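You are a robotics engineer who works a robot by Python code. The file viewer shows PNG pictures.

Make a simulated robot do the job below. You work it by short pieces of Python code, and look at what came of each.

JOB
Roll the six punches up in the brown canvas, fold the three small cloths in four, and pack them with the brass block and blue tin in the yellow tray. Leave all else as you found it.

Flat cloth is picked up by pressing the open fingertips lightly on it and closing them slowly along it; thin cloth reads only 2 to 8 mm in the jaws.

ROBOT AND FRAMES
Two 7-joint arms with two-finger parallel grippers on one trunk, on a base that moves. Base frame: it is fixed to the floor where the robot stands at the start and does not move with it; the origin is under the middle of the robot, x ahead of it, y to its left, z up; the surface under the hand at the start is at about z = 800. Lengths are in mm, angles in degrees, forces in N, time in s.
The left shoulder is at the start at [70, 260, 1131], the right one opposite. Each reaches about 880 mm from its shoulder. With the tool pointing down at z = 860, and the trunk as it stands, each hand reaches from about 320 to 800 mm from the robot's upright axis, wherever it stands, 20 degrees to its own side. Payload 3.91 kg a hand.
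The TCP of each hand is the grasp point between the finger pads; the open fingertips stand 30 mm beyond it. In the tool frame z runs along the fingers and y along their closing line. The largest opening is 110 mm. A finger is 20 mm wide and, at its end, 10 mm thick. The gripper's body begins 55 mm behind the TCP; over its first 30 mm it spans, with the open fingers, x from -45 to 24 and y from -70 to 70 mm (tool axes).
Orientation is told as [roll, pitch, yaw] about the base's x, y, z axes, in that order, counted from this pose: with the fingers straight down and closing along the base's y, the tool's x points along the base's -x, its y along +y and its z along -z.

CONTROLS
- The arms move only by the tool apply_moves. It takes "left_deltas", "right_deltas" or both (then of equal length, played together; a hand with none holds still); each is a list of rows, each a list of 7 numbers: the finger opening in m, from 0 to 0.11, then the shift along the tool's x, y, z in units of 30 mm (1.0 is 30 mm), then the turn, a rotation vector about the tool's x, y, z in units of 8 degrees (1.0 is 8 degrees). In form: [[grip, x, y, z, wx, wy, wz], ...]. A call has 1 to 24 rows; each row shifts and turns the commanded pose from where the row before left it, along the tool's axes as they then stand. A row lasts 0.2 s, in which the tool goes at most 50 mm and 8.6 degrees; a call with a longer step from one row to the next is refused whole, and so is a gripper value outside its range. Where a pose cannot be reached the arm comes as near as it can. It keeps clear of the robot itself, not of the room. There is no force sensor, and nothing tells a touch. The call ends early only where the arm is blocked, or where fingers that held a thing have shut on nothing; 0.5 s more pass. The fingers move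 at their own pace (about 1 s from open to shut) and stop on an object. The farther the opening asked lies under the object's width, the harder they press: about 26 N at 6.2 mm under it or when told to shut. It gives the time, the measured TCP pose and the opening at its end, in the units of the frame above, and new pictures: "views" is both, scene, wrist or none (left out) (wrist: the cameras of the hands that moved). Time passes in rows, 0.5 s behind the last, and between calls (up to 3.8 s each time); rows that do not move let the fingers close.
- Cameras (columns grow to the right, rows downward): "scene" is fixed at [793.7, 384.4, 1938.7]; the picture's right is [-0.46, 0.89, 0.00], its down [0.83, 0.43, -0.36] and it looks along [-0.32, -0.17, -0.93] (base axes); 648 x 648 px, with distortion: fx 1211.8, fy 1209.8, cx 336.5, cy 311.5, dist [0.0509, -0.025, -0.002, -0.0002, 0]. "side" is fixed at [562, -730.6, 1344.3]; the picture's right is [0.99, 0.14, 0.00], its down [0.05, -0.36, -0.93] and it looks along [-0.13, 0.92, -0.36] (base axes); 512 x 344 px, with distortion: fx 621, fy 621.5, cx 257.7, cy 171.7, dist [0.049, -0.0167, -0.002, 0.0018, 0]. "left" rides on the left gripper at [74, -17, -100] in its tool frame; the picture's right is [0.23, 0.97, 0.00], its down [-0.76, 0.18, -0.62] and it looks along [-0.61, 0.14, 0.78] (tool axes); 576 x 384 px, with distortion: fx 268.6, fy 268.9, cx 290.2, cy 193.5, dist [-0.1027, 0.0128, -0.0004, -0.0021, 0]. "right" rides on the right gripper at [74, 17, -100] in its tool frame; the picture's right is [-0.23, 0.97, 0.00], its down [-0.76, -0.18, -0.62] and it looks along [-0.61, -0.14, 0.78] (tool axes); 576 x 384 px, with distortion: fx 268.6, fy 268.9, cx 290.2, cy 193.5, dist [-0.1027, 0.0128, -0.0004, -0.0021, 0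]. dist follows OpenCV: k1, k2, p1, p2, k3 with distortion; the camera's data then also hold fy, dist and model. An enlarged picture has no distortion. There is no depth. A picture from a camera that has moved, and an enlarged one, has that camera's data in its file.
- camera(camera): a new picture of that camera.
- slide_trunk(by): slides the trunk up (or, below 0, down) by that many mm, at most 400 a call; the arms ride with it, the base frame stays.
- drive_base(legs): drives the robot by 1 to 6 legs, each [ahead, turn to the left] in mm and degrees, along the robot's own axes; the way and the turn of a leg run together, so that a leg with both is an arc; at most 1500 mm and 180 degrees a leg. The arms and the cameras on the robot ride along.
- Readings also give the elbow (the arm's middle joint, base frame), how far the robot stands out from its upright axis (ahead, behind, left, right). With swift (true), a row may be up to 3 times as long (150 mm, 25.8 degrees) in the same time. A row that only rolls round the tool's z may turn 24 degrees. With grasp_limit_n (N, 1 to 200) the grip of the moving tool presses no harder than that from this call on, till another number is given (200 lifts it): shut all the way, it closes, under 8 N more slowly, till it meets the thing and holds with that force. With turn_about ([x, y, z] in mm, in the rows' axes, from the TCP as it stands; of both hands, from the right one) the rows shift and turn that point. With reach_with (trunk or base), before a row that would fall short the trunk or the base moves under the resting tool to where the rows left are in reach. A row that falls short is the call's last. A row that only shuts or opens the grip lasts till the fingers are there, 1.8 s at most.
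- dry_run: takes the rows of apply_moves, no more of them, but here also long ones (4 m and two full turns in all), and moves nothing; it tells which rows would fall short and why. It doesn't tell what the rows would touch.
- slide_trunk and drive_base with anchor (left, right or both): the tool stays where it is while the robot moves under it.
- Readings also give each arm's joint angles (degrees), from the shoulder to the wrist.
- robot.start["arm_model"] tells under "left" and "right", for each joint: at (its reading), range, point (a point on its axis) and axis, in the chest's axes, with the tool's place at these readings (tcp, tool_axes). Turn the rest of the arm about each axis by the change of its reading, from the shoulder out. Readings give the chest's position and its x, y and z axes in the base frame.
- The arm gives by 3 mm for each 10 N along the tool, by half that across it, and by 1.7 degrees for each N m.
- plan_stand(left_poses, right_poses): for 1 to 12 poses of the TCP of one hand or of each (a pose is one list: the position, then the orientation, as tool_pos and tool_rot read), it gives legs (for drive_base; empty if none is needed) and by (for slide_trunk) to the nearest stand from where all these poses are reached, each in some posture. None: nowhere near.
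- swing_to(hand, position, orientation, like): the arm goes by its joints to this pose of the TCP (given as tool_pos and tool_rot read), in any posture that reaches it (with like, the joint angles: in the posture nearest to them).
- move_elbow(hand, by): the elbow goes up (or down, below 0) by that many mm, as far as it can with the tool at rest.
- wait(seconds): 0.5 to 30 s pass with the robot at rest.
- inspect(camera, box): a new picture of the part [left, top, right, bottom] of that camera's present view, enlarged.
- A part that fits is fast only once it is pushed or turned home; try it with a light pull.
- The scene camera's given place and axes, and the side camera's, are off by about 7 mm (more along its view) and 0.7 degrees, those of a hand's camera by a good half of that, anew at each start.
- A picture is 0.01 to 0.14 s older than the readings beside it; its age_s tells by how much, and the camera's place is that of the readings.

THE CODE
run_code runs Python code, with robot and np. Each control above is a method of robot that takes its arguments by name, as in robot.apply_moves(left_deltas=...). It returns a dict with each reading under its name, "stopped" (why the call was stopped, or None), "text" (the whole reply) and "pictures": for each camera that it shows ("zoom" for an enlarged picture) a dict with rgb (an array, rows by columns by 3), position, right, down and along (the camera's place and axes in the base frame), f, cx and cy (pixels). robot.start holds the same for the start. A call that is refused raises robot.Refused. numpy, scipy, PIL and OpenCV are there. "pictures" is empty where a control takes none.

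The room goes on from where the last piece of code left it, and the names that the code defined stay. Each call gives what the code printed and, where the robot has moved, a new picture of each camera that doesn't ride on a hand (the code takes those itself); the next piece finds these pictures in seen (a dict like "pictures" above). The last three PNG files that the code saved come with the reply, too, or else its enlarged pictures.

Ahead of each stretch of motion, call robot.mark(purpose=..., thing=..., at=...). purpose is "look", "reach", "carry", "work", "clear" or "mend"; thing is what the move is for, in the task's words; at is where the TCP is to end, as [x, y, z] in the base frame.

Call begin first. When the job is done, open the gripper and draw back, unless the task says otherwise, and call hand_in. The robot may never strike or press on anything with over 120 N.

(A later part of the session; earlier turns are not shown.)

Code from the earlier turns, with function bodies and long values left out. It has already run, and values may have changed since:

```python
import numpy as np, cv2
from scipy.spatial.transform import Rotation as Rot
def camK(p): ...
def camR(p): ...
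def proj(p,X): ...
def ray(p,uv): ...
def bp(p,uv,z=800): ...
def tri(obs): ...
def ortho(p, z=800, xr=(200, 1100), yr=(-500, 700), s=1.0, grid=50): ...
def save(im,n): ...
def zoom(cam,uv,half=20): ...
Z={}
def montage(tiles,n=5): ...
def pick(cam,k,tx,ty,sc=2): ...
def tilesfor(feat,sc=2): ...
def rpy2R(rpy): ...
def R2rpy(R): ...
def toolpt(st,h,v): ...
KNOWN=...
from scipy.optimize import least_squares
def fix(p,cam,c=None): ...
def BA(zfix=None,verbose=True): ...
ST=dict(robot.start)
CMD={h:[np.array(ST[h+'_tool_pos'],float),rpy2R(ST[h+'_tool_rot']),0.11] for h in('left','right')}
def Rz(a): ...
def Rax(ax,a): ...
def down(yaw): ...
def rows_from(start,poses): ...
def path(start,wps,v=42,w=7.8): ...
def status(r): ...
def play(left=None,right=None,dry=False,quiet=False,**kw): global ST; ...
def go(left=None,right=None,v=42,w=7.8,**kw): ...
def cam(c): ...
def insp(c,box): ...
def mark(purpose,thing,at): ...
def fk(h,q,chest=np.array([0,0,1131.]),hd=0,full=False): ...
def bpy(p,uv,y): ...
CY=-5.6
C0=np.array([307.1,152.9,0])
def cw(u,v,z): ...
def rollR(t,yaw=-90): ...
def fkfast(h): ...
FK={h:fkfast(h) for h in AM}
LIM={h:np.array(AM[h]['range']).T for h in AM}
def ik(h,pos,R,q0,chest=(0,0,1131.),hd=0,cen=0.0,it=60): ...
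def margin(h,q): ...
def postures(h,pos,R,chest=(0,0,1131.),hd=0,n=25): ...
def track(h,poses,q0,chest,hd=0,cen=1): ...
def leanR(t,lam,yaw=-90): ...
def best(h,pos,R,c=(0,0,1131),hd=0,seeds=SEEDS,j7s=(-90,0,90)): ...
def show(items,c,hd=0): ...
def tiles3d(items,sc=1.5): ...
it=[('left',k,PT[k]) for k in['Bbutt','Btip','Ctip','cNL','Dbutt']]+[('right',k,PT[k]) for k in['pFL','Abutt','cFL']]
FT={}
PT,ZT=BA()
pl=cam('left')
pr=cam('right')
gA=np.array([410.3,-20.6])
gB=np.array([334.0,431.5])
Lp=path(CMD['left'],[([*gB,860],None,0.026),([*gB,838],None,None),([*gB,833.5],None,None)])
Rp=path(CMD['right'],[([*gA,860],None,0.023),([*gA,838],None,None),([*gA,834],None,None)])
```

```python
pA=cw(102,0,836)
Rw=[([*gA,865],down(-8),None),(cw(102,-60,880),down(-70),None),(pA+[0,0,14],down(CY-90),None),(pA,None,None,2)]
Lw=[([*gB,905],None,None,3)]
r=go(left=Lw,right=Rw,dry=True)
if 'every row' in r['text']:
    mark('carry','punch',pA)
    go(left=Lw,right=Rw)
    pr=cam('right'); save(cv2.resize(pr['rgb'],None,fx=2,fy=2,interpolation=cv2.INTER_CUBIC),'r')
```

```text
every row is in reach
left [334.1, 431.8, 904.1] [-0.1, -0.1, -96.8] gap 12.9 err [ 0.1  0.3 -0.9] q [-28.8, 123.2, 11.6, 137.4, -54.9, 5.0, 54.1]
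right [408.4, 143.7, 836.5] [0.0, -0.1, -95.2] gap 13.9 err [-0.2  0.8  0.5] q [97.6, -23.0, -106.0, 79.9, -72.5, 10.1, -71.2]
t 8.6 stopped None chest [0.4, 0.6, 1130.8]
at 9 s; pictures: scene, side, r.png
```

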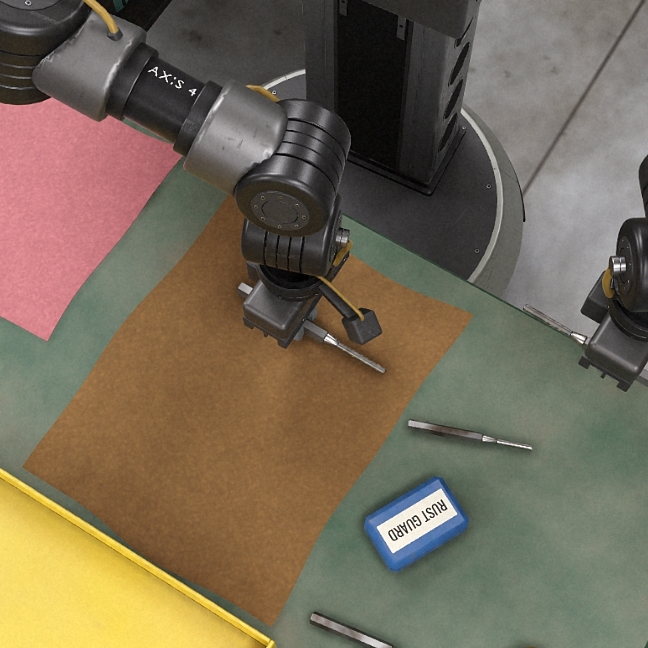

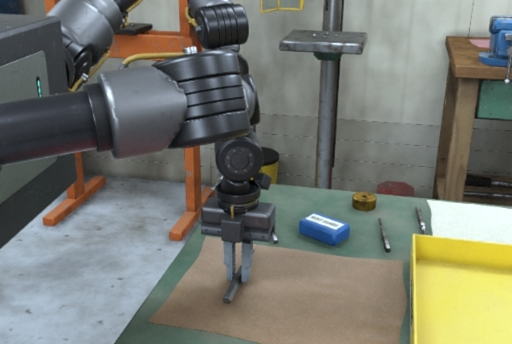

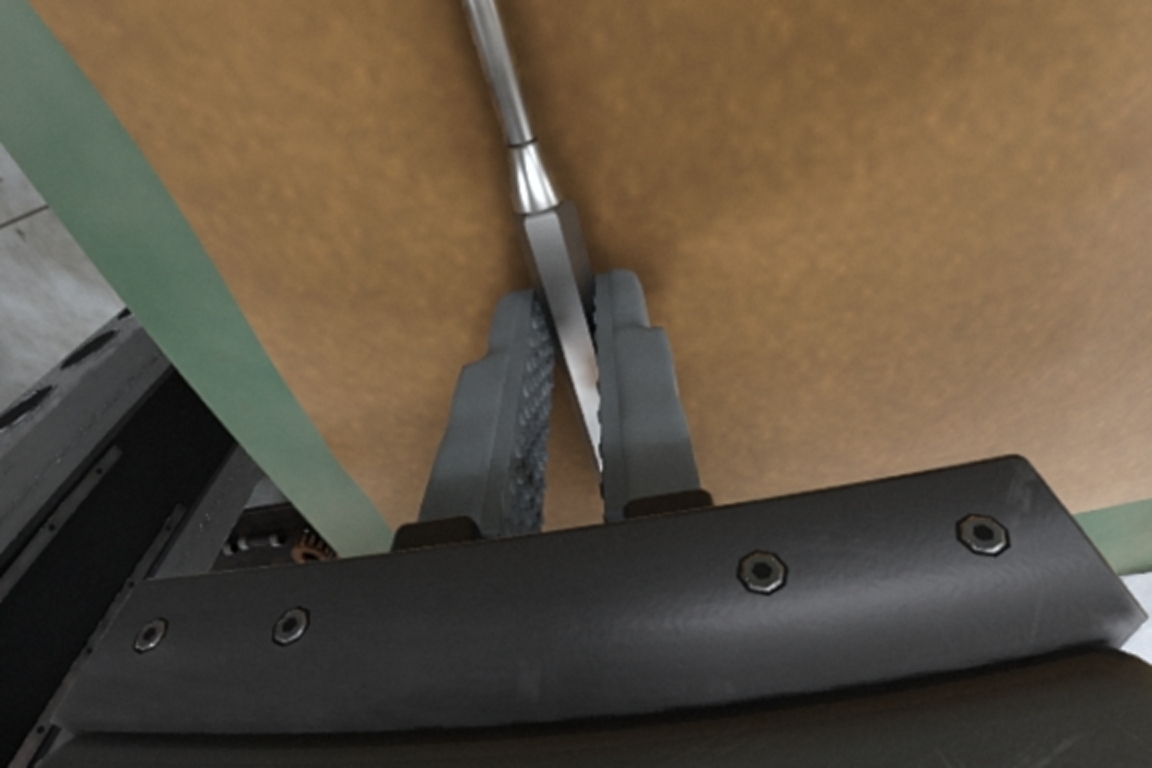

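```python
park=[450,-150,1030]; Rpk=Rax([0,1,0],-25)@down(-10)
Rw=[(None,None,0.024,2),(pA+[0,0,30],None,None),([420,20,950],down(-65),0.03),(park,Rpk,0.04)]
r=go(right=Rw,dry=True)
if 'every row' in r['text']:
    mark('clear','punch',park)
    go(right=Rw)
    pr=cam('right'); save(cv2.resize(pr['rgb'],None,fx=2,fy=2,interpolation=cv2.INTER_CUBIC),'r'); save(ortho(pr,801,(250,1150),(-500,700)),'o')
```

```text
every row is in reach
left [334.0, 431.4, 904.4] [-0.1, -0.1, -96.8] gap 12.9 err [ 0.  -0.1 -0.6] q [-29.0, 123.2, 11.6, 137.4, -54.8, 4.9, 54.1]
right [450.3, -150.1, 1030.8] [4.8, -24.9, -11.0] gap 39.1 err [ 0.3 -0.1  0.8] q [131.8, 20.4, -109.3, 135.7, -69.6, 1.4, -147.2]
t 12.4 stopped None chest [0.3, 0.1, 1131.4]
at 12 s; pictures: scene, side, r.png, o.png
```

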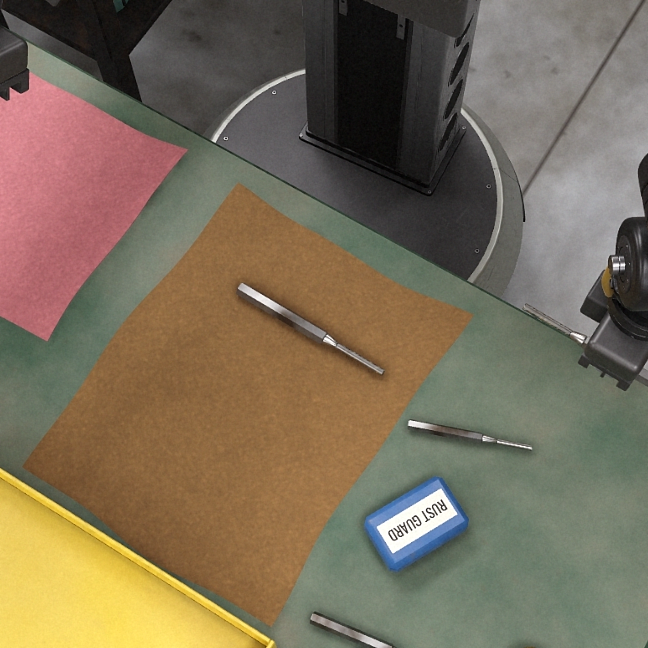

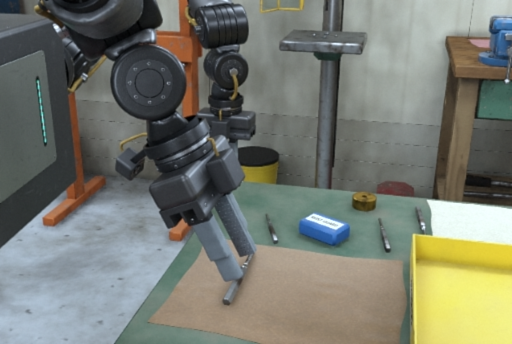

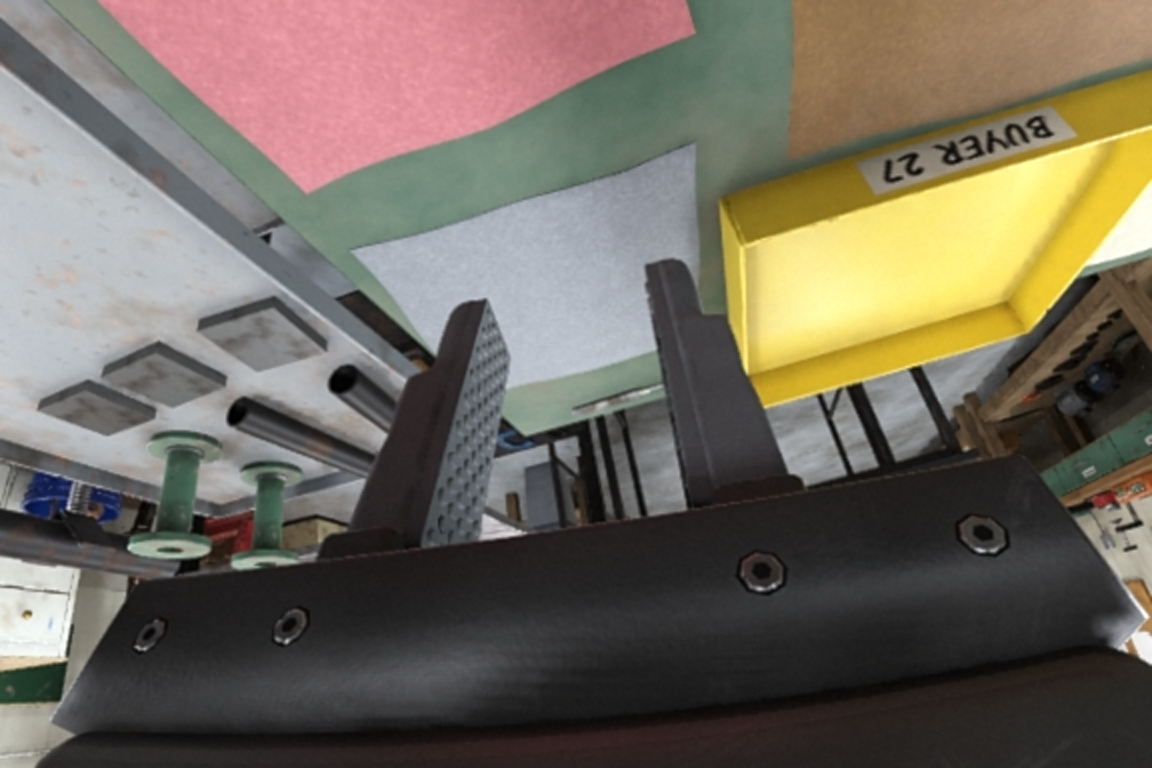

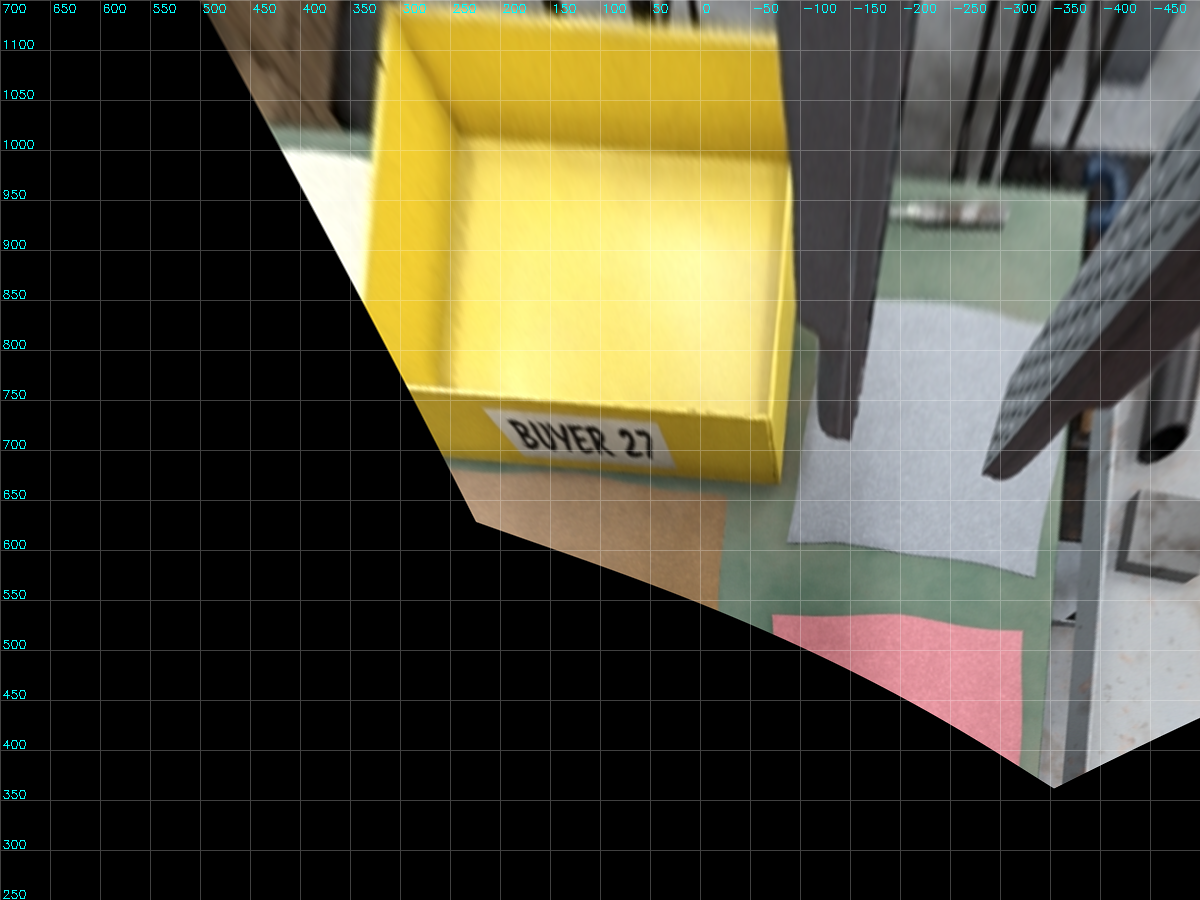

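```python
def cortho(p,z,ur,vr,s=3,grid=20):
    # top view in canvas axes
    q=dict(p); H=Rz(-CY)
    q['position']=H@(p['position']-C0)
    for k in('right','down','along'): q[k]=H@np.array(p[k])
    return ortho(q,z,ur,vr,s,grid)
zs=insp('scene',[140,170,490,520]); save(cortho(zs,809,(-20,220),(-160,160),3.5),'o')
zf=insp('right',[260,165,360,231]); 
q0=np.array(ST['left_joint angles'])
q1,e,el=ik('left',cw(137,0,920),rollR(0),[105,17,-120,123,-61,-1,96],cen=1); print(q1.round(),e)
for s in np.linspace(0,1,9):
    p,Q,pts=fk('left',q0+(q1-q0)*s,full=True); print(round(s,2),p.round(),R2rpy(Q).round(),pts[3].round())
```

```text
[ 118.   18. -119.  121.  -60.   13.   94.] 0.01996363733471266
0.0 [334. 431. 904.] [ -0.  -0. -97.] [ 199.  573. 1302.]
0.12 [319. 450. 891.] [  2. -10. -79.] [ 124.  616. 1251.]
0.25 [322. 420. 861.] [ -1. -22. -67.] [  94.  637. 1169.]
0.38 [345. 351. 840.] [ -9. -34. -61.] [ 119.  634. 1088.]
0.5 [371. 264. 841.] [-16. -40. -62.] [ 188.  608. 1037.]
0.62 [386. 181. 858.] [-19. -41. -71.] [ 279.  563. 1037.]
0.75 [392. 126. 876.] [-15. -35. -83.] [ 360.  501. 1089.]
0.88 [405. 112. 890.] [ -9. -20. -93.] [ 406.  429. 1182.]
1.0 [443. 140. 920.] [ -0.  -0. -96.] [ 402.  350. 1292.]
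at 12 s; pictures: o.png
```

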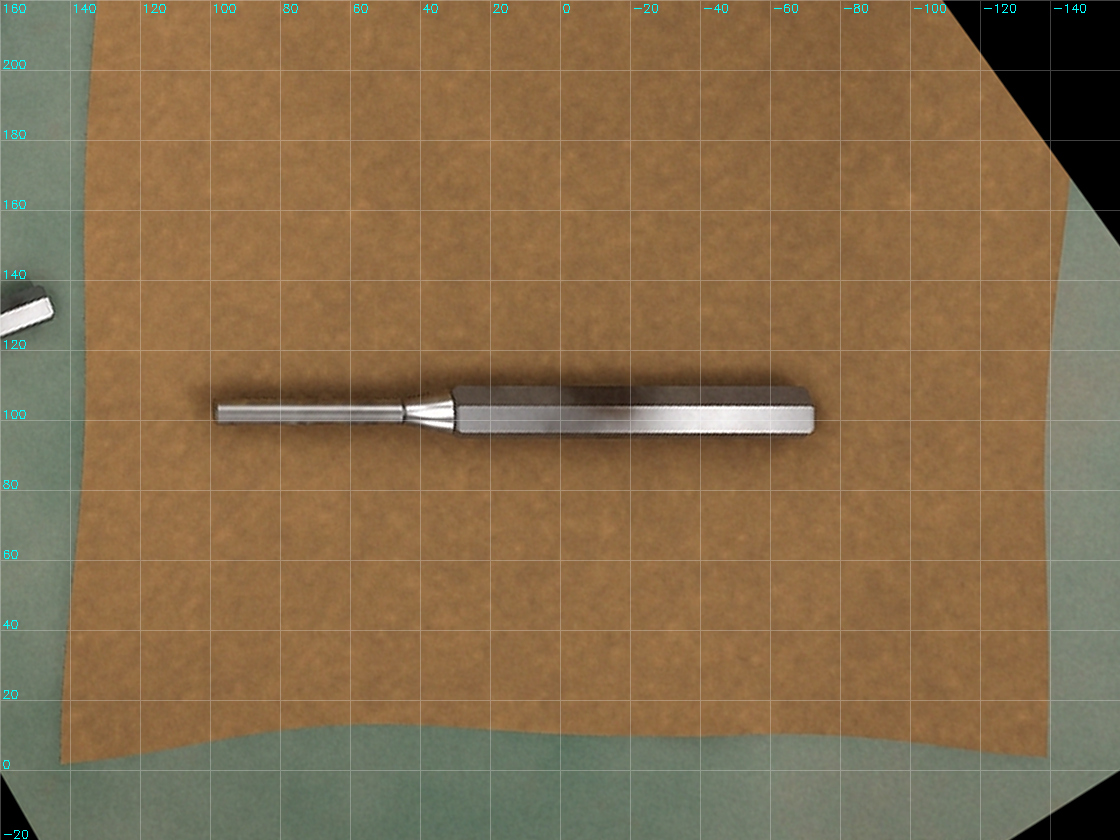

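```python
pB=cw(137,0,835.5)
mark('carry','punch',pB)
go(left=[([345,420,985],None,None)])
q0=np.array(ST['left_joint angles'])
q1,e,el=ik('left',cw(137,0,970),rollR(0),[105,20,-115,123,-61,-1,96],cen=0); print(q1.round(),e)
zmin=min(fk('left',q0+(q1-q0)*s)[0][2] for s in np.linspace(0,1,17)); print(zmin)
def sync(r,hs=('left','right')):
    global ST; ST=r
    for h in hs: CMD[h][0]=np.array(r[h+'_tool_pos'],float);CMD[h][1]=rpy2R(r[h+'_tool_rot'])
def swing(h,pos,R,like):
    global ST
    r=robot.swing_to(hand=h,position=[float(a) for a in pos],orientation=[float(a) for a in R2rpy(R)],like=[float(a) for a in like]); ST=r
    CMD[h][0]=np.array(pos,float);CMD[h][1]=R; status(r); return r
if zmin>890:
    r=swing('left',cw(137,0,970),rollR(0),q1)
    pl=cam('left'); save(cv2.resize(pl['rgb'],None,fx=2,fy=2,interpolation=cv2.INTER_CUBIC),'l')
```

```text
left [344.9, 419.9, 984.2] [-0.2, -0.1, -96.8] gap 12.9 err [-0.1 -0.1 -0.8] q [-17.1, 128.7, 14.2, 136.6, -57.7, 19.8, 56.4]
right [450.4, -149.5, 1030.5] [4.7, -24.8, -11.1] gap 39.1 err [0.4 0.5 0.5] q [131.8, 20.3, -109.3, 135.6, -69.6, 1.5, -147.0]
t 13.2 stopped None chest [0.5, 0.5, 1131.4]
[ 120.   20. -110.  120.  -68.   20.   93.] 0.010950960976892073
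906.1811776249175
Traceback (most recent call last):
  File "code23", line 16, in <module>
    r=swing('left',cw(137,0,970),rollR(0),q1)
  File "code23", line 13, in swing
    r=robot.swing_to(hand=h,position=[float(a) for a in pos],orientation=[float(a) for a in R2rpy(R)],like=[float(a) for a in like]); ST=r
Refused: it found no way there; nothing moved
at 13 s; pictures: scene, side
```

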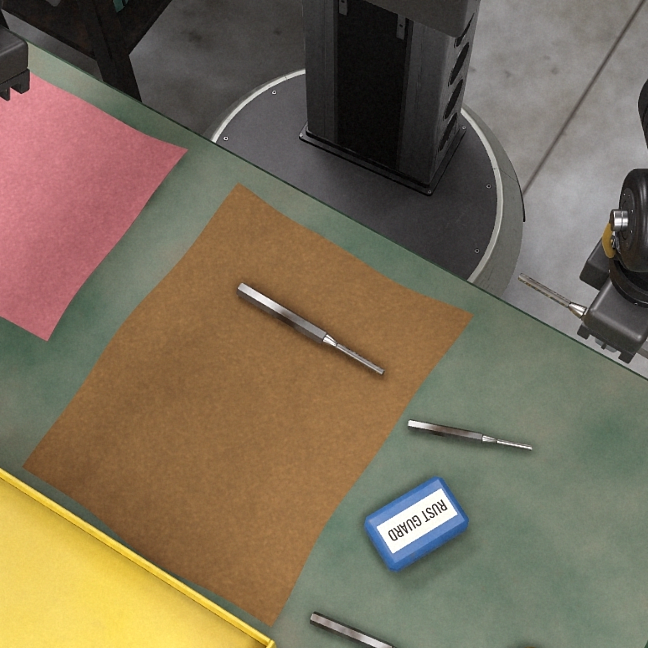

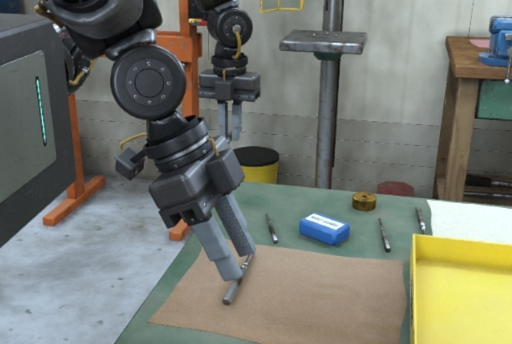

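```python
q0=np.array(ST['left_joint angles'])
for ze in(940,920,900,885):
    q1,e,el=ik('left',cw(137,0,ze),rollR(0),[105,20,-115,123,-61,-1,96],cen=0)
    tr=[fk('left',q0+(q1-q0)*s) for s in np.linspace(0,1,21)]
    zmin=min(p[2] for p,Q in tr); zp=min(min((p+Q@np.array(v))[2] for v in([-93,0,26],[65,0,26])) for p,Q in tr)
    print(ze,q1.round(),round(zmin),round(zp))
    if ze-zmin<42 and zp>825:
        r=swing('left',cw(137,0,ze),rollR(0),q1); break
pl=cam('left'); save(cv2.resize(pl['rgb'],None,fx=2,fy=2,interpolation=cv2.INTER_CUBIC),'l')
```

```text
940 [ 117.   20. -112.  120.  -67.   15.   93.] 892 830
920 [ 114.   20. -113.  120.  -66.   13.   93.] 881 820
900 [ 112.   19. -114.  120.  -66.   10.   93.] 870 809
885 [ 110.   19. -115.  119.  -65.    8.   93.] 861 801
at 13 s; pictures: l.png
```

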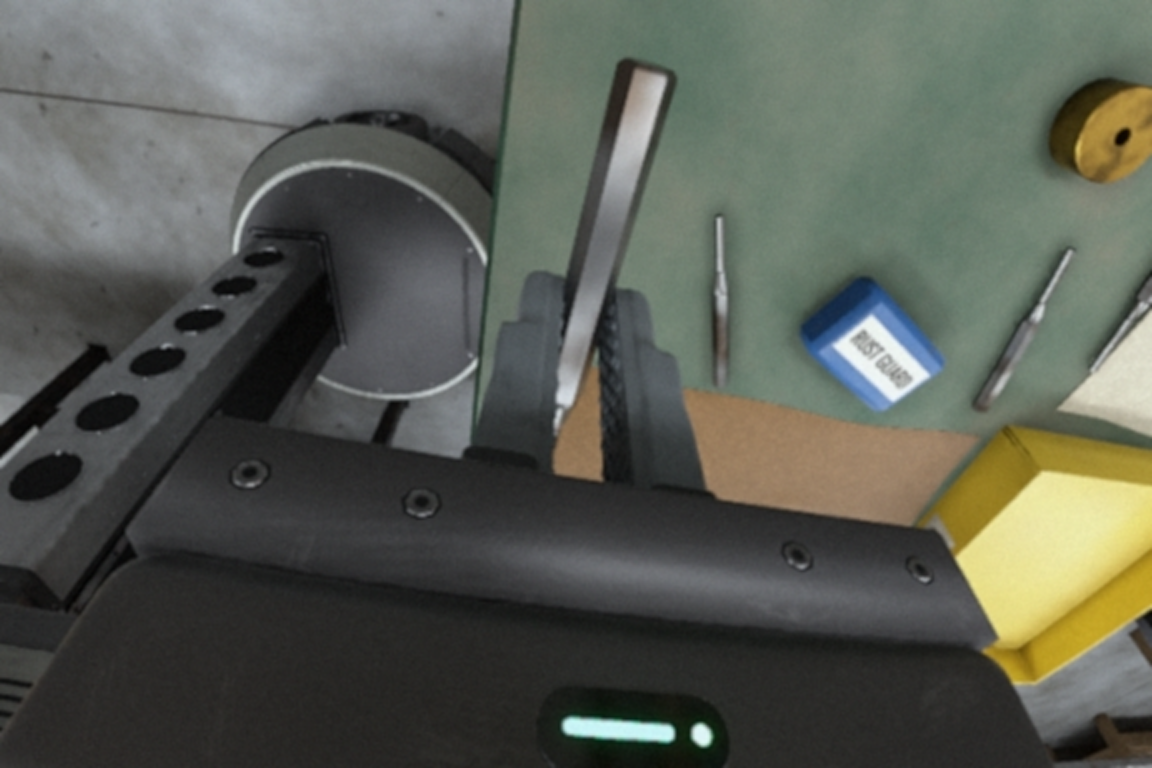

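```python
cands=[]
for x,y in[(443,140),(440,200),(430,260),(410,320),(470,220),(470,300)]:
  for ze in(930,950,970):
    for seed in([105,20,-115,123,-61,-1,96],[120,30,-130,123,-55,10,96],[130,45,-135,123,-55,10,96],[90,30,-100,123,-70,0,96]):
        q1,e,el=ik('left',[x,y,ze],rollR(0),seed,cen=0)
        if e>1 or margin('left',q1)<5: continue
        tr=[fk('left',q0+(q1-q0)*s) for s in np.linspace(0,1,21)]
        zmin=min(p[2] for p,Q in tr); zp=min(min((p+Q@np.array(v))[2] for v in([-93,0,26],[65,0,26])) for p,Q in tr)
        cands.append((x,y,ze,q1.round().tolist(),round(ze-zmin),round(zp)))
for c in sorted([c for c in cands if c[4]<42],key=lambda c:-c[5])[:14]: print(c)
```

```text
(443, 140, 930, [124.0, 16.0, -125.0, 121.0, -53.0, 16.0, 95.0], 35, 831)
(443, 140, 930, [122.0, 17.0, -123.0, 121.0, -55.0, 15.0, 95.0], 36, 830)
(440, 200, 930, [124.0, 25.0, -127.0, 125.0, -56.0, 14.0, 88.0], 41, 827)
(440, 200, 930, [125.0, 24.0, -129.0, 125.0, -54.0, 14.0, 88.0], 40, 827)
at 13 s; pictures: none, as the robot has not moved
```

```python
q1,e,el=ik('left',cw(137,0,938),rollR(0),[135,12,-135,121,-47,20,96],cen=0)
tr=[fk('left',q0+(q1-q0)*s) for s in np.linspace(0,1,21)]
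print(q1.round(),e,min(p[2] for p,Q in tr),min(min((p+Q@np.array(v))[2] for v in([-93,0,26],[65,0,26])) for p,Q in tr))
r=swing('left',cw(137,0,938),rollR(0),q1)
pl=cam('left'); save(cv2.resize(pl['rgb'],None,fx=2,fy=2,interpolation=cv2.INTER_CUBIC),'l')
```

```text
[ 130.   12. -133.  121.  -43.   18.   96.] 0.014505684480147519 903.7565970465889 838.597678989922
Traceback (most recent call last):
  File "code26", line 5, in <module>
    r=swing('left',cw(137,0,938),rollR(0),q1)
  File "code23", line 13, in swing
    r=robot.swing_to(hand=h,position=[float(a) for a in pos],orientation=[float(a) for a in R2rpy(R)],like=[float(a) for a in like]); ST=r
Refused: it found no way there; nothing moved
at 13 s; pictures: scene, side
```

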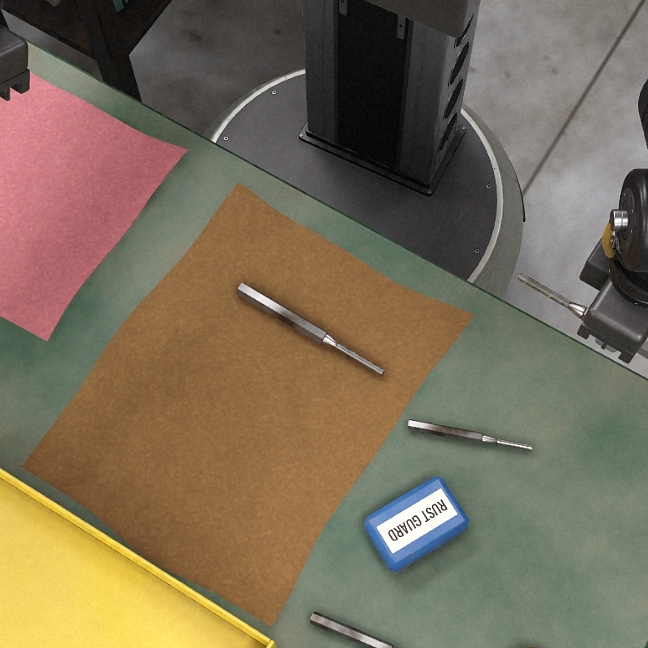

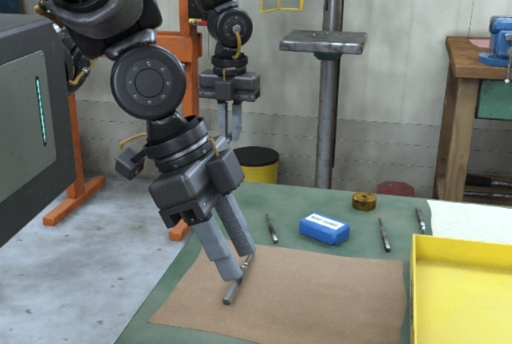

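```python
done=False
for x,y,ze in[(480,160,950),(520,160,950),(480,220,950),(520,230,950),(443,140,1000),(480,180,1000),(470,300,960),(520,300,960),(420,330,980),(400,380,980)]:
    for seed in([135,12,-135,121,-47,20,96],[105,20,-115,123,-61,-1,96]):
        q1,e,el=ik('left',[x,y,ze],rollR(0),seed,cen=0)
        if e>1: continue
        tr=[fk('left',q0+(q1-q0)*s) for s in np.linspace(0,1,21)]
        zmin=min(p[2] for p,Q in tr); zp=min(min((p+Q@np.array(v))[2] for v in([-93,0,26],[65,0,26])) for p,Q in tr)
        try:
            r=swing('left',[x,y,ze],rollR(0),q1); done=True
        except robot.Refused as ex: print(x,y,ze,q1.round(),round(zmin),round(zp),ex)
        if done: print('ok',x,y,ze,round(zmin),round(zp)); break
    if done: break
```

```text
480 160 950 [ 130.   14. -136.  115.  -44.   23.   88.] 898 832 it found no way there; nothing moved
480 160 950 [ 117.   22. -114.  113.  -68.   18.   84.] 887 825 it found no way there; nothing moved
520 160 950 [ 128.   12. -138.  106.  -44.   27.   83.] 885 820 it found no way there; nothing moved
520 160 950 [ 116.   20. -116.  103.  -68.   21.   76.] 874 812 it found no way there; nothing moved
480 220 950 [ 132.   21. -141.  117.  -45.   21.   81.] 891 826 it found no way there; nothing moved
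480 220 950 [ 119.   30. -117.  115.  -69.   18.   77.] 884 823 it found no way there; nothing moved
520 230 950 [ 130.   20. -143.  108.  -45.   25.   75.] 877 812 it found no way there; nothing moved
520 230 950 [ 118.   29. -119.  106.  -69.   20.   69.] 871 811 it found no way there; nothing moved
443 140 1000 [ 137.   14. -131.  120.  -45.   27.   95.] 928 863 it found no way there; nothing moved
443 140 1000 [ 124.   21. -109.  119.  -69.   24.   92.] 918 857 it found no way there; nothing moved
480 180 1000 [ 137.   17. -136.  115.  -46.   29.   85.] 915 850 it found no way there; nothing moved
480 180 1000 [ 124.   25. -113.  113.  -71.   25.   81.] 908 846 it found no way there; nothing moved
470 300 960 [ 136.   31. -146.  119.  -49.   21.   70.] 886 822 it found no way there; nothing moved
470 300 960 [ 123.   41. -120.  118.  -72.   18.   67.] 886 828 it found no way there; nothing moved
520 300 960 [ 132.   28. -146.  107.  -49.   26.   65.] 870 806 it found no way there; nothing moved
520 300 960 [ 121.   37. -122.  105.  -72.   20.   59.] 871 812 it found no way there; nothing moved
420 330 980 [ 143.   39. -146.  128.  -54.   21.   70.] 902 840 it found no way there; nothing moved
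420 330 980 [ 128.   49. -119.  128.  -76.   20.   69.] 906 850 it found no way there; nothing moved
400 380 980 [ 146.   49. -146.  129.  -63.   20.   62.] 900 840 it found no way there; nothing moved
400 380 980 [ 132.   57. -122.  129.  -80.   19.   62.] 907 853 it found no way there; nothing moved
at 13 s; pictures: scene, side
```

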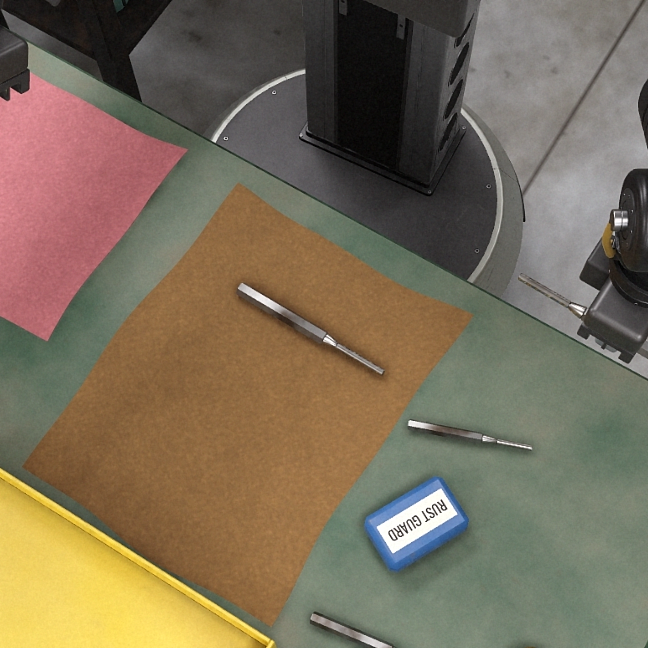

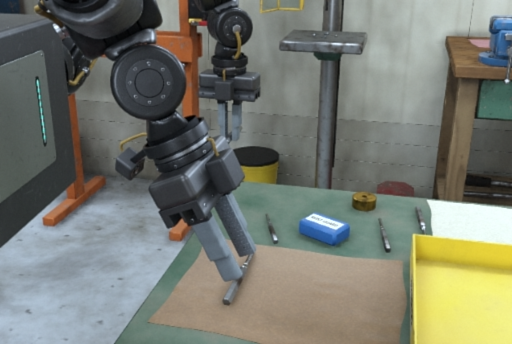

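```python
CH=np.array([0,0,1131.])
def swingcost(q1):
    ss=np.linspace(0,1,11); zs=[];zp=[];wr=[];P_=[]
    for s in ss:
        p,Q,pts,ax=FK['left'](q0+(q1-q0)*s); p=p+CH; zs.append(p[2]); P_.append(p)
        zp.append(min((p+Q@np.array(v))[2] for v in([-93,0,26],[65,0,26]))); wr.append(pts[5]+CH)
    dip=min(zs[0],zs[-1])-min(zs); tilt=np.degrees(np.arccos(-Q[2,2]))
    ang=np.degrees(Rot.from_matrix(Q@rollR(0).T).magnitude())
    return dip,min(zp),p,ang,np.array(wr)
def f(q1):
    dip,zp,p,ang,wr=swingcost(q1)
    return np.r_[max(0,dip-20)*3,max(0,880-zp)*3,(p-np.array([430,250,960]))*0.15,ang*0.6,max(0,q1[1]-62)*3,max(0,65-q1[0])*3,np.maximum(0,280-wr[:,0]-np.maximum(0,wr[:,1]-300))]
lo,hi=LIM['left']
s=least_squares(f,[90,45,-95,125,-60,10,80],bounds=(lo+6,hi-6),diff_step=1e-3); q1=s.x
dip,zp,p,ang,wr=swingcost(q1); p1,Q1,pts=fk('left',q1,full=True)
print(q1.round(),dip,zp,p.round(),R2rpy(Q1).round(),ang,pts[3].round())
ps=path([p1,Q1,0],[(cw(137,0,870),rollR(0),0)])
m,qs,els=track('left',[(a,b) for a,b,g in ps],q1,CH); print(m.round(),qs[-1].round())
```

```text
[126.  52. -95. 135. -75.  29.  85.] 20.61337846961044 905.4361083775042 [ 390.  250. 1053.] [  5. -13. -96.] 14.087273863031717 [ 281.  538. 1280.]
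[ 9. 10. 12. 16. 20. 24.] [ 111.   17. -120.  119.  -60.    7.   93.]
at 13 s; pictures: none, as the robot has not moved
```

```python
r=swing('left',p1,Q1,q1)
```

```text
Traceback (most recent call last):
  File "code29", line 2, in <module>
    r=swing('left',p1,Q1,q1)
  File "code23", line 13, in swing
    r=robot.swing_to(hand=h,position=[float(a) for a in pos],orientation=[float(a) for a in R2rpy(R)],like=[float(a) for a in like]); ST=r
Refused: it found no way there; nothing moved
at 13 s; pictures: scene, side
```

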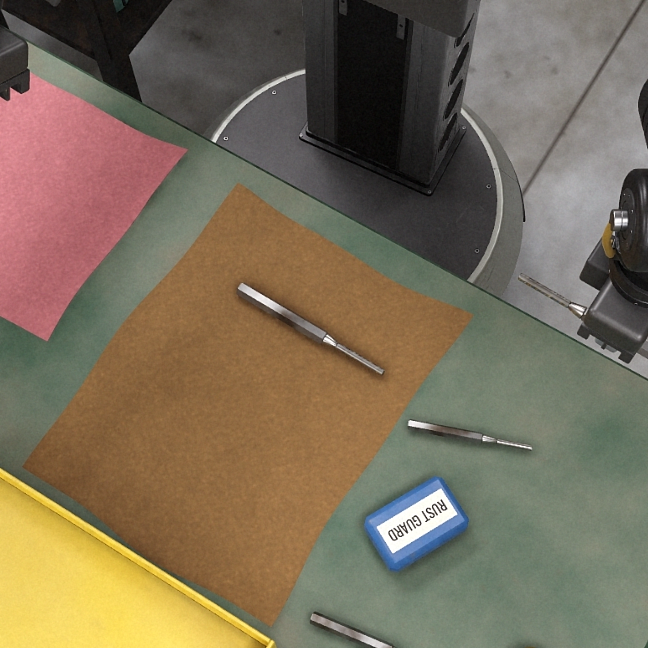

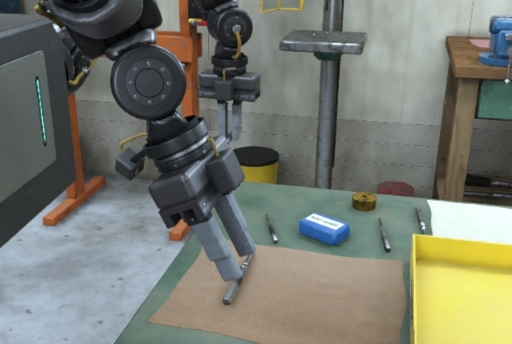

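```python
def swinfo(qa,qb,n=11):
    out=[]
    for s in np.linspace(0,1,n):
        p,Q,pts,ax=FK['left'](qa+(qb-qa)*s); out.append(np.r_[p+CH,np.degrees(np.arccos(-Q[2,2])),pts[3]+CH])
    return np.array(out)
print(swinfo(q0,q1).round())
for tgt in([400,300,950],[420,220,950],[443,140,900]):
    r=robot.dry_run(left_deltas=rows_from(CMD['left'],[[np.array(tgt,float),rollR(0),0]])); print(tgt,r['text'])
print(robot.plan_stand(left_poses=[[*cw(137,0,836).tolist(),0,0,-95.6]])['text'])
```

```text
[[ 344.  419.  985.    0.  170.  550. 1354.]
 [ 329.  443.  990.    7.  110.  583. 1326.]
 [ 320.  447.  983.   14.   71.  609. 1280.]
 [ 321.  433.  972.   22.   56.  627. 1227.]
 [ 331.  404.  964.   29.   67.  637. 1177.]
 [ 346.  367.  964.   35.   99.  638. 1140.]
 [ 361.  328.  972.   37.  145.  632. 1123.]
 [ 372.  292.  987.   37.  196.  618. 1130.]
 [ 380.  264. 1006.   32.  242.  597. 1162.]
 [ 385.  250. 1027.   24.  273.  570. 1214.]
 [ 390.  250. 1053.   14.  281.  538. 1280.]]
[400, 300, 950] every row is in reach
[420, 220, 950] every row is in reach
[443, 140, 900] left hand would fall short: row 1 (row 1: joint 1, 2 at its end (1 is at the shoulder); short by 86.0 mm and 0.0 degrees; another posture of the arm reaches the last pose; with reach_with the robot looks for a place from which the rows are in reach)
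legs: []
by: 0.0
at 13 s; pictures: scene, side
```

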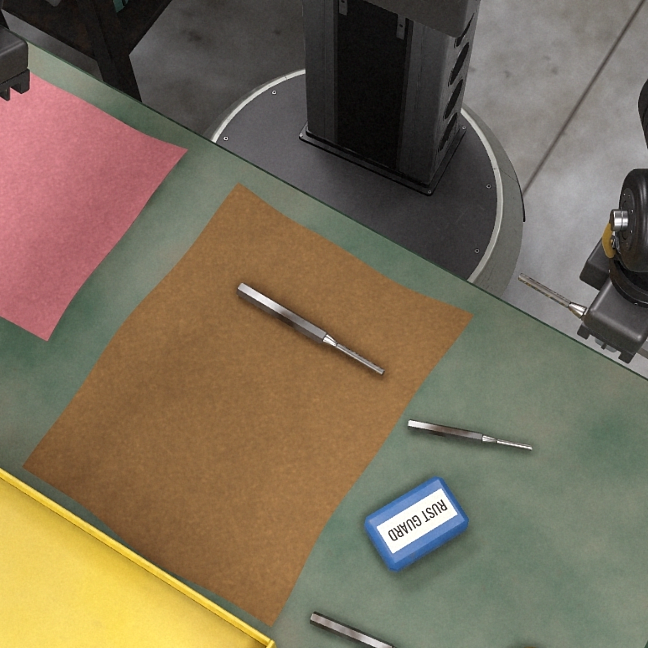

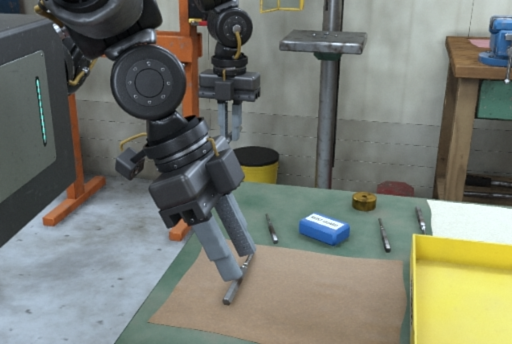

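```python
done=False
for pos in([443,140,950],[443,140,1000],[470,140,1050],[443,140,900]):
    try:
        r=robot.swing_to(hand='left',position=[float(a) for a in pos],orientation=[0.,0.,-95.6]); ST=r; CMD['left'][0]=np.array(pos,float);CMD['left'][1]=rollR(0); status(r); done=True; break
    except robot.Refused as ex: print(pos,ex)
```

```text
[443, 140, 950] it found no way there; nothing moved
[443, 140, 1000] it found no way there; nothing moved
[470, 140, 1050] it found no way there; nothing moved
[443, 140, 900] it found no way there; nothing moved
at 13 s; pictures: scene, side
```

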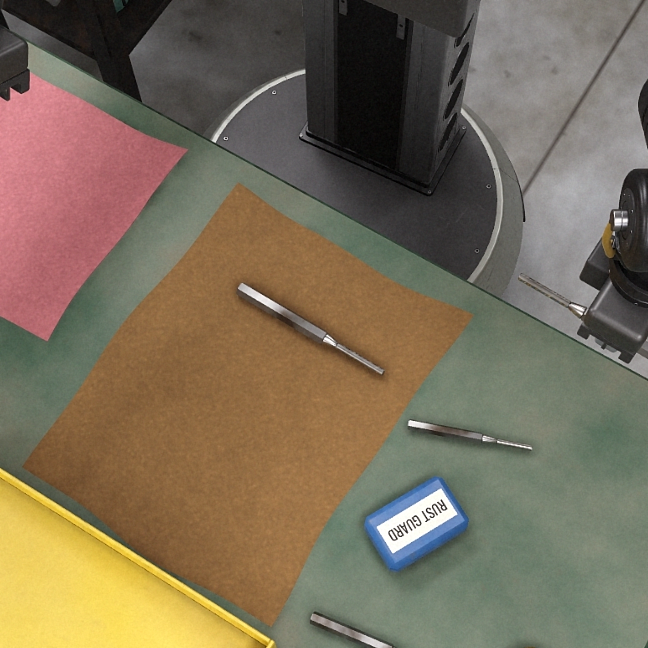

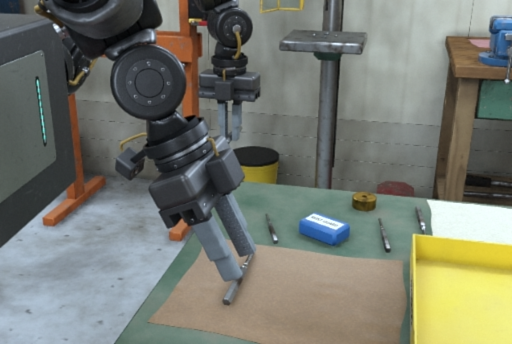

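```python
def f2(q1,j2max):
    I=swinfo(q0,q1,7); p,Q,pts,ax=FK['left'](q1); p=p+CH
    dip=min(I[0,2],I[-1,2])-I[:,2].min()
    ang=np.degrees(Rot.from_matrix(Q@rollR(0).T).magnitude())
    return np.r_[max(0,dip-10)*3,(p-np.array([400,300,965]))*0.2,ang*0.8,max(0,q1[1]-j2max)*5,(q1-q0)*0.25]
C2=[]
for j2max in(80,70,60):
    s=least_squares(f2,[40,70,-45,130,-65,20,70],bounds=(lo+8,hi-8),diff_step=1e-3,args=(j2max,)); q1=s.x
    p1,Q1,pts=fk('left',q1,full=True); print(q1.round(),p1.round(),R2rpy(Q1).round(),pts[3].round()); print(swinfo(q0,q1,5).round())
    ps=path([p1,Q1,0],[(cw(137,0,870),rollR(0),0)])
    m,qs,els=track('left',[(a,b) for a,b,g in ps],q1,CH,cen=0); print(m.round(),qs[-1].round())
    C2.append((p1,Q1,q1))
```

```text
[ 20.  80.  -4. 136. -76.  12.  48.] [370. 371. 928.] [ 19. -27. -99.] [ 122.  633. 1080.]
[[ 344.  419.  985.    0.  170.  550. 1354.]
 [ 340.  435.  976.    8.  123.  596. 1300.]
 [ 341.  432.  959.   16.   98.  626. 1229.]
 [ 352.  410.  941.   25.   97.  638. 1153.]
 [ 370.  371.  928.   32.  122.  633. 1080.]]
[1. 1. 1. 2. 1. 1.] [ 96.  22. -98. 118. -83.   3.  90.]
[ 32.  71. -18. 136. -76.   4.  51.] [396. 320. 906.] [  22.  -30. -101.] [ 166.  614. 1034.]
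[[ 344.  419.  985.    0.  170.  550. 1354.]
 [ 339.  441.  969.   10.  114.  604. 1286.]
 [ 346.  430.  940.   20.   92.  633. 1198.]
 [ 367.  388.  915.   29.  111.  637. 1107.]
 [ 396.  320.  906.   37.  166.  614. 1034.]]
[1. 2. 1. 2. 1.] [ 96.  22. -97. 118. -83.   2.  90.]
[ 25.  61. -13. 136. -76.  -5.  48.] [414. 283. 885.] [  29.  -33. -103.] [177. 588. 974.]
[[ 344.  419.  985.    0.  170.  550. 1354.]
 [ 345.  437.  959.   12.  117.  610. 1271.]
 [ 356.  420.  923.   23.   98.  637. 1166.]
 [ 382.  367.  893.   33.  120.  630. 1060.]
 [ 414.  283.  885.   43.  177.  588.  974.]]
[1. 1. 1. 3. 1. 1.] [ 96.  22. -98. 118. -83.   3.  90.]
at 13 s; pictures: none, as the robot has not moved
```

```python
for p1,Q1,q1 in [C2[1],C2[0]]:
    try:
        r=swing('left',p1,Q1,q1); print(r['left_elbow'])
        r=go(left=[(cw(137,0,880),rollR(0),None),(pB,None,None)],dry=True)
        break
    except robot.Refused as ex: print(ex)
```

```text
left [396.3, 319.5, 905.8] [22.0, -30.1, -101.1] gap 12.9 err [ 0.1 -0.3 -0.6] q [33.3, 71.5, -20.2, 136.1, -74.6, 4.1, 50.7]
right [450.1, -149.5, 1030.3] [4.8, -24.9, -11.1] gap 39.1 err [0.1 0.5 0.3] q [131.9, 20.3, -109.3, 135.6, -69.6, 1.6, -147.0]
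t 15.8 stopped None chest [0.2, 0.3, 1130.5]
[166.0, 616.0, 1038.0]
every row is in reach
at 16 s; pictures: scene, side
```

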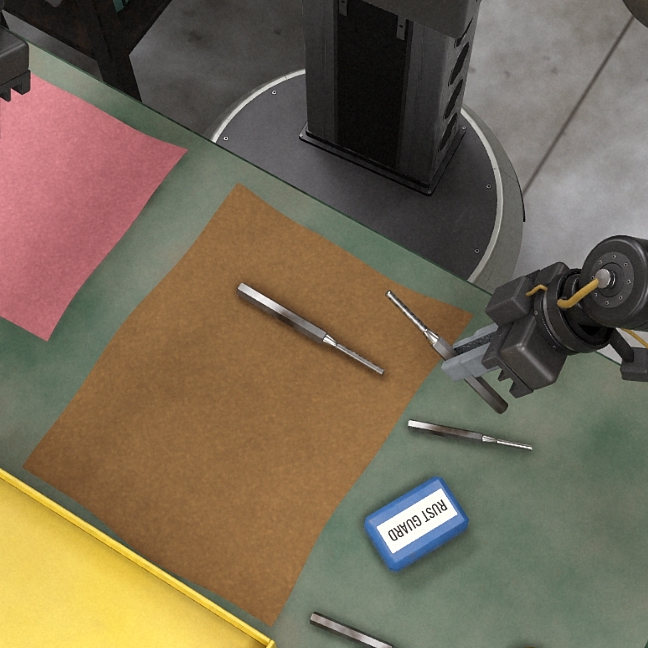

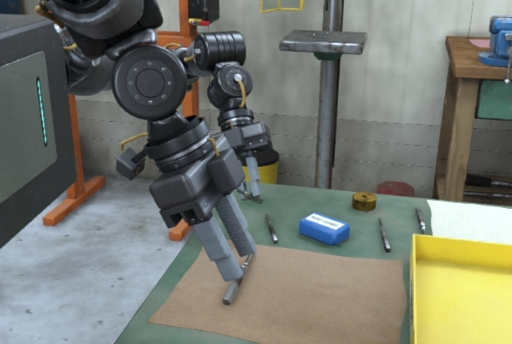

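```python
mark('carry','punch',pB)
go(left=[(cw(137,10,880),rollR(0),None,7),(pB+[0,0,8],None,None,2),(pB,None,None)])
zs=insp('scene',[140,170,490,520]); save(cortho(zs,809,(20,220),(-160,160),3.5),'o')
zl=insp('left',[150,0,450,200])
```

```text
left [443.4, 140.4, 835.1] [0.0, 0.0, -95.5] gap 12.9 err [-0.   0.9 -0.4] q [98.3, 20.1, -109.0, 116.7, -72.1, -0.2, 89.7]
right [450.1, -149.4, 1030.3] [4.8, -24.9, -11.1] gap 39.1 err [0.1 0.6 0.3] q [131.8, 20.3, -109.4, 135.6, -69.6, 1.4, -146.9]
t 18.4 stopped None chest [0.2, 0.4, 1131.5]
at 18 s; pictures: scene, side, o.png
```

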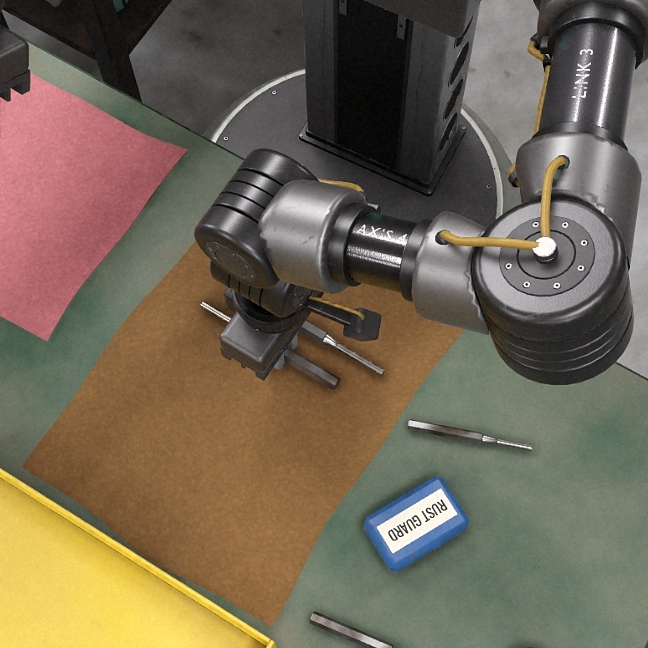

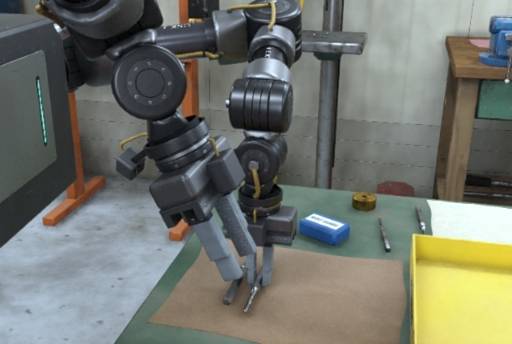

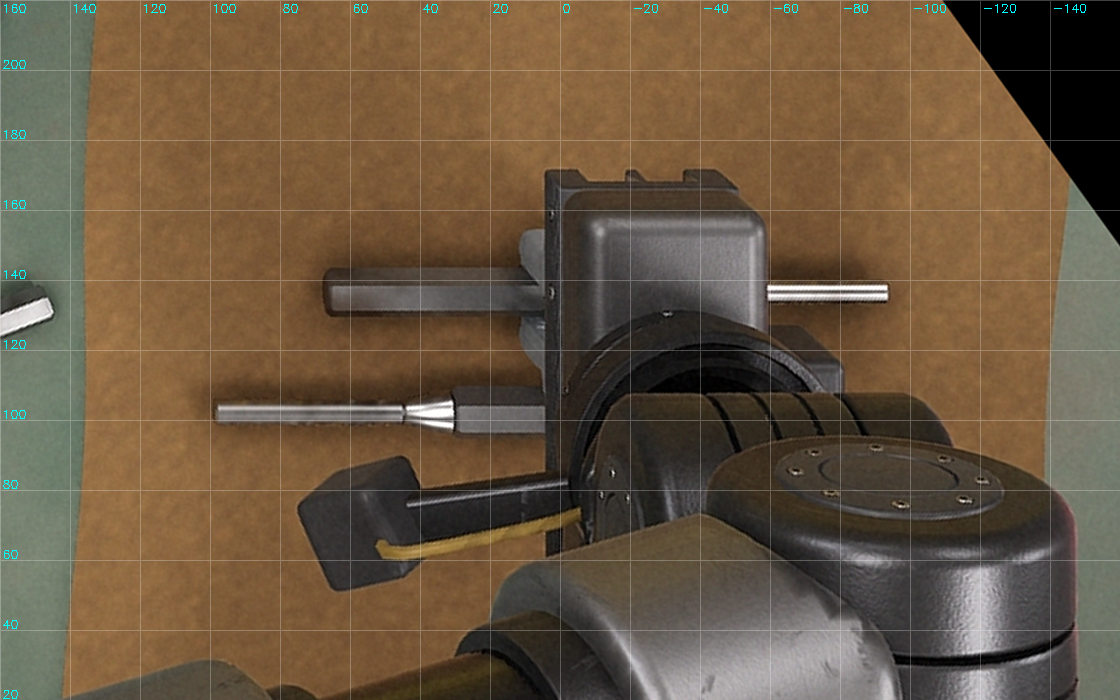

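```python
print('Dtip',bp(pl,(535.5,124.5),805.5),'Dbutt',bp(pl,(491,203),805.5),'Etip',bp(pl,(546.5,185),806))
gC=PT['Cbutt']+0.41*(PT['Ctip']-PT['Cbutt']); yC=np.degrees(np.arctan2(*(PT['Ctip']-PT['Cbutt'])[[1,0]]))-180
print(gC,yC)
mark('clear','punch',pB+[0,0,30])
go(left=[(None,None,0.021)],quiet=True)
mark('reach','punch',[gC[0],gC[1],833])
go(left=[(pB+[0,2,30],None,None),([gC[0],gC[1]-40,875],down(yC),0.024),([gC[0],gC[1],850],None,None),([gC[0],gC[1],833],None,None,2)])
zl=insp('left',[150,0,450,200]); save(ortho(cam('left'),805,(400,480),(270,420),5,10),'o')
```

```text
Dtip [647.18902236 415.62223551 805.5       ] Dbutt [658.87852109 290.27772361 805.5       ] Etip [731.25994151 333.11487497 806.        ]
[440.40460143 332.72002045 805.49393445] -74.82101300515076
left [440.2, 332.9, 832.7] [-0.1, 0.2, -74.8] gap 24.1 err [-0.2  0.2 -0.3] q [103.4, 48.7, -117.8, 120.2, -70.6, -1.0, 84.3]
right [450.2, -149.6, 1030.2] [4.8, -24.8, -11.1] gap 39.1 err [0.2 0.4 0.2] q [131.9, 20.3, -109.3, 135.6, -69.6, 1.6, -147.0]
t 21.4 stopped None chest [0.4, 0.2, 1130.4]
at 21 s; pictures: scene, side, o.png
```

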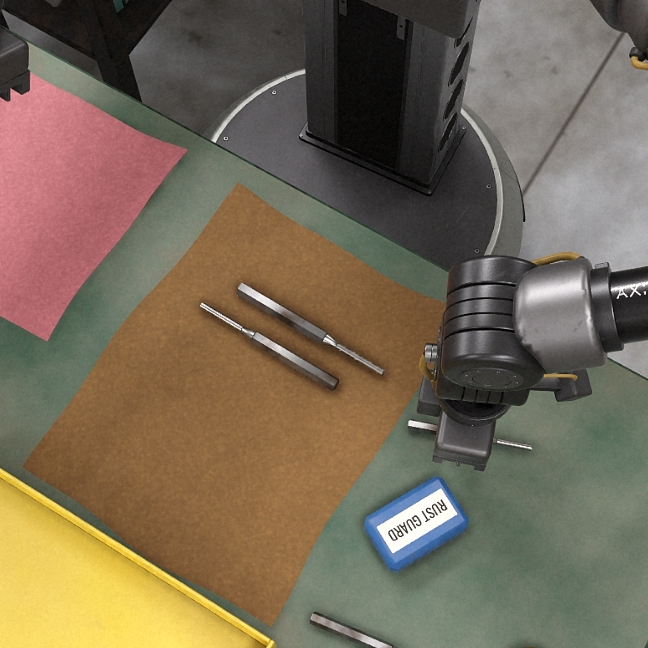

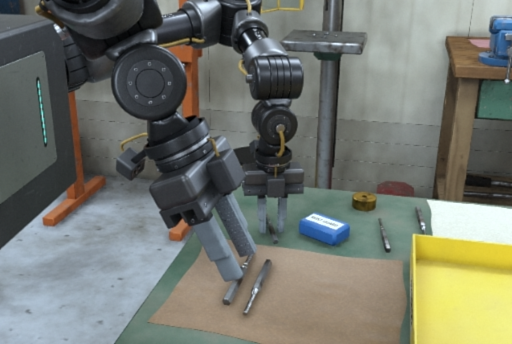

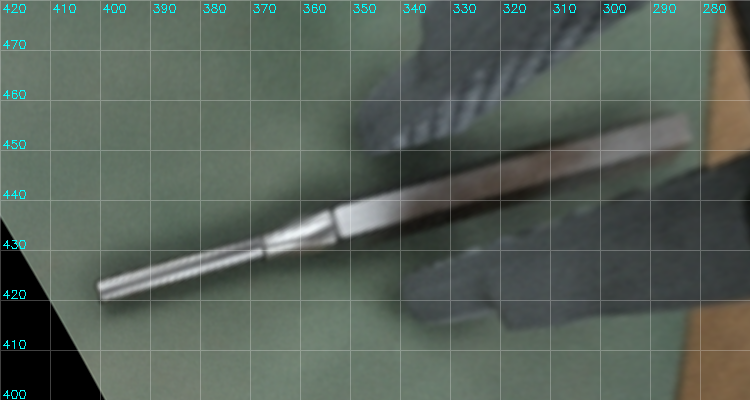

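```python
r=go(left=[(None,None,0.0)],quiet=True); print(r['left_finger_gap'])
pC=cw(115,0,846.5)
mark('carry','punch',pC)
go(left=[([gC[0],gC[1]-5,858],None,None),(cw(117,50,872),rollR(0),None),(pC+[0,0,6],None,None,2),(pC,None,None)])
zl=insp('left',[150,0,450,200])
```

```text
9.9
left [421.8, 141.7, 846.8] [0.1, -0.2, -95.7] gap 9.9 err [0.2 0.  0.3] q [101.8, 20.0, -111.2, 122.6, -69.5, 0.3, 95.0]
right [450.1, -149.7, 1030.2] [4.8, -24.8, -11.1] gap 39.1 err [0.1 0.3 0.2] q [131.9, 20.3, -109.3, 135.6, -69.6, 1.5, -147.0]
t 24.0 stopped None chest [0.3, -0.1, 1130.8]
at 24 s; pictures: scene, side, 171_zoom.png
```

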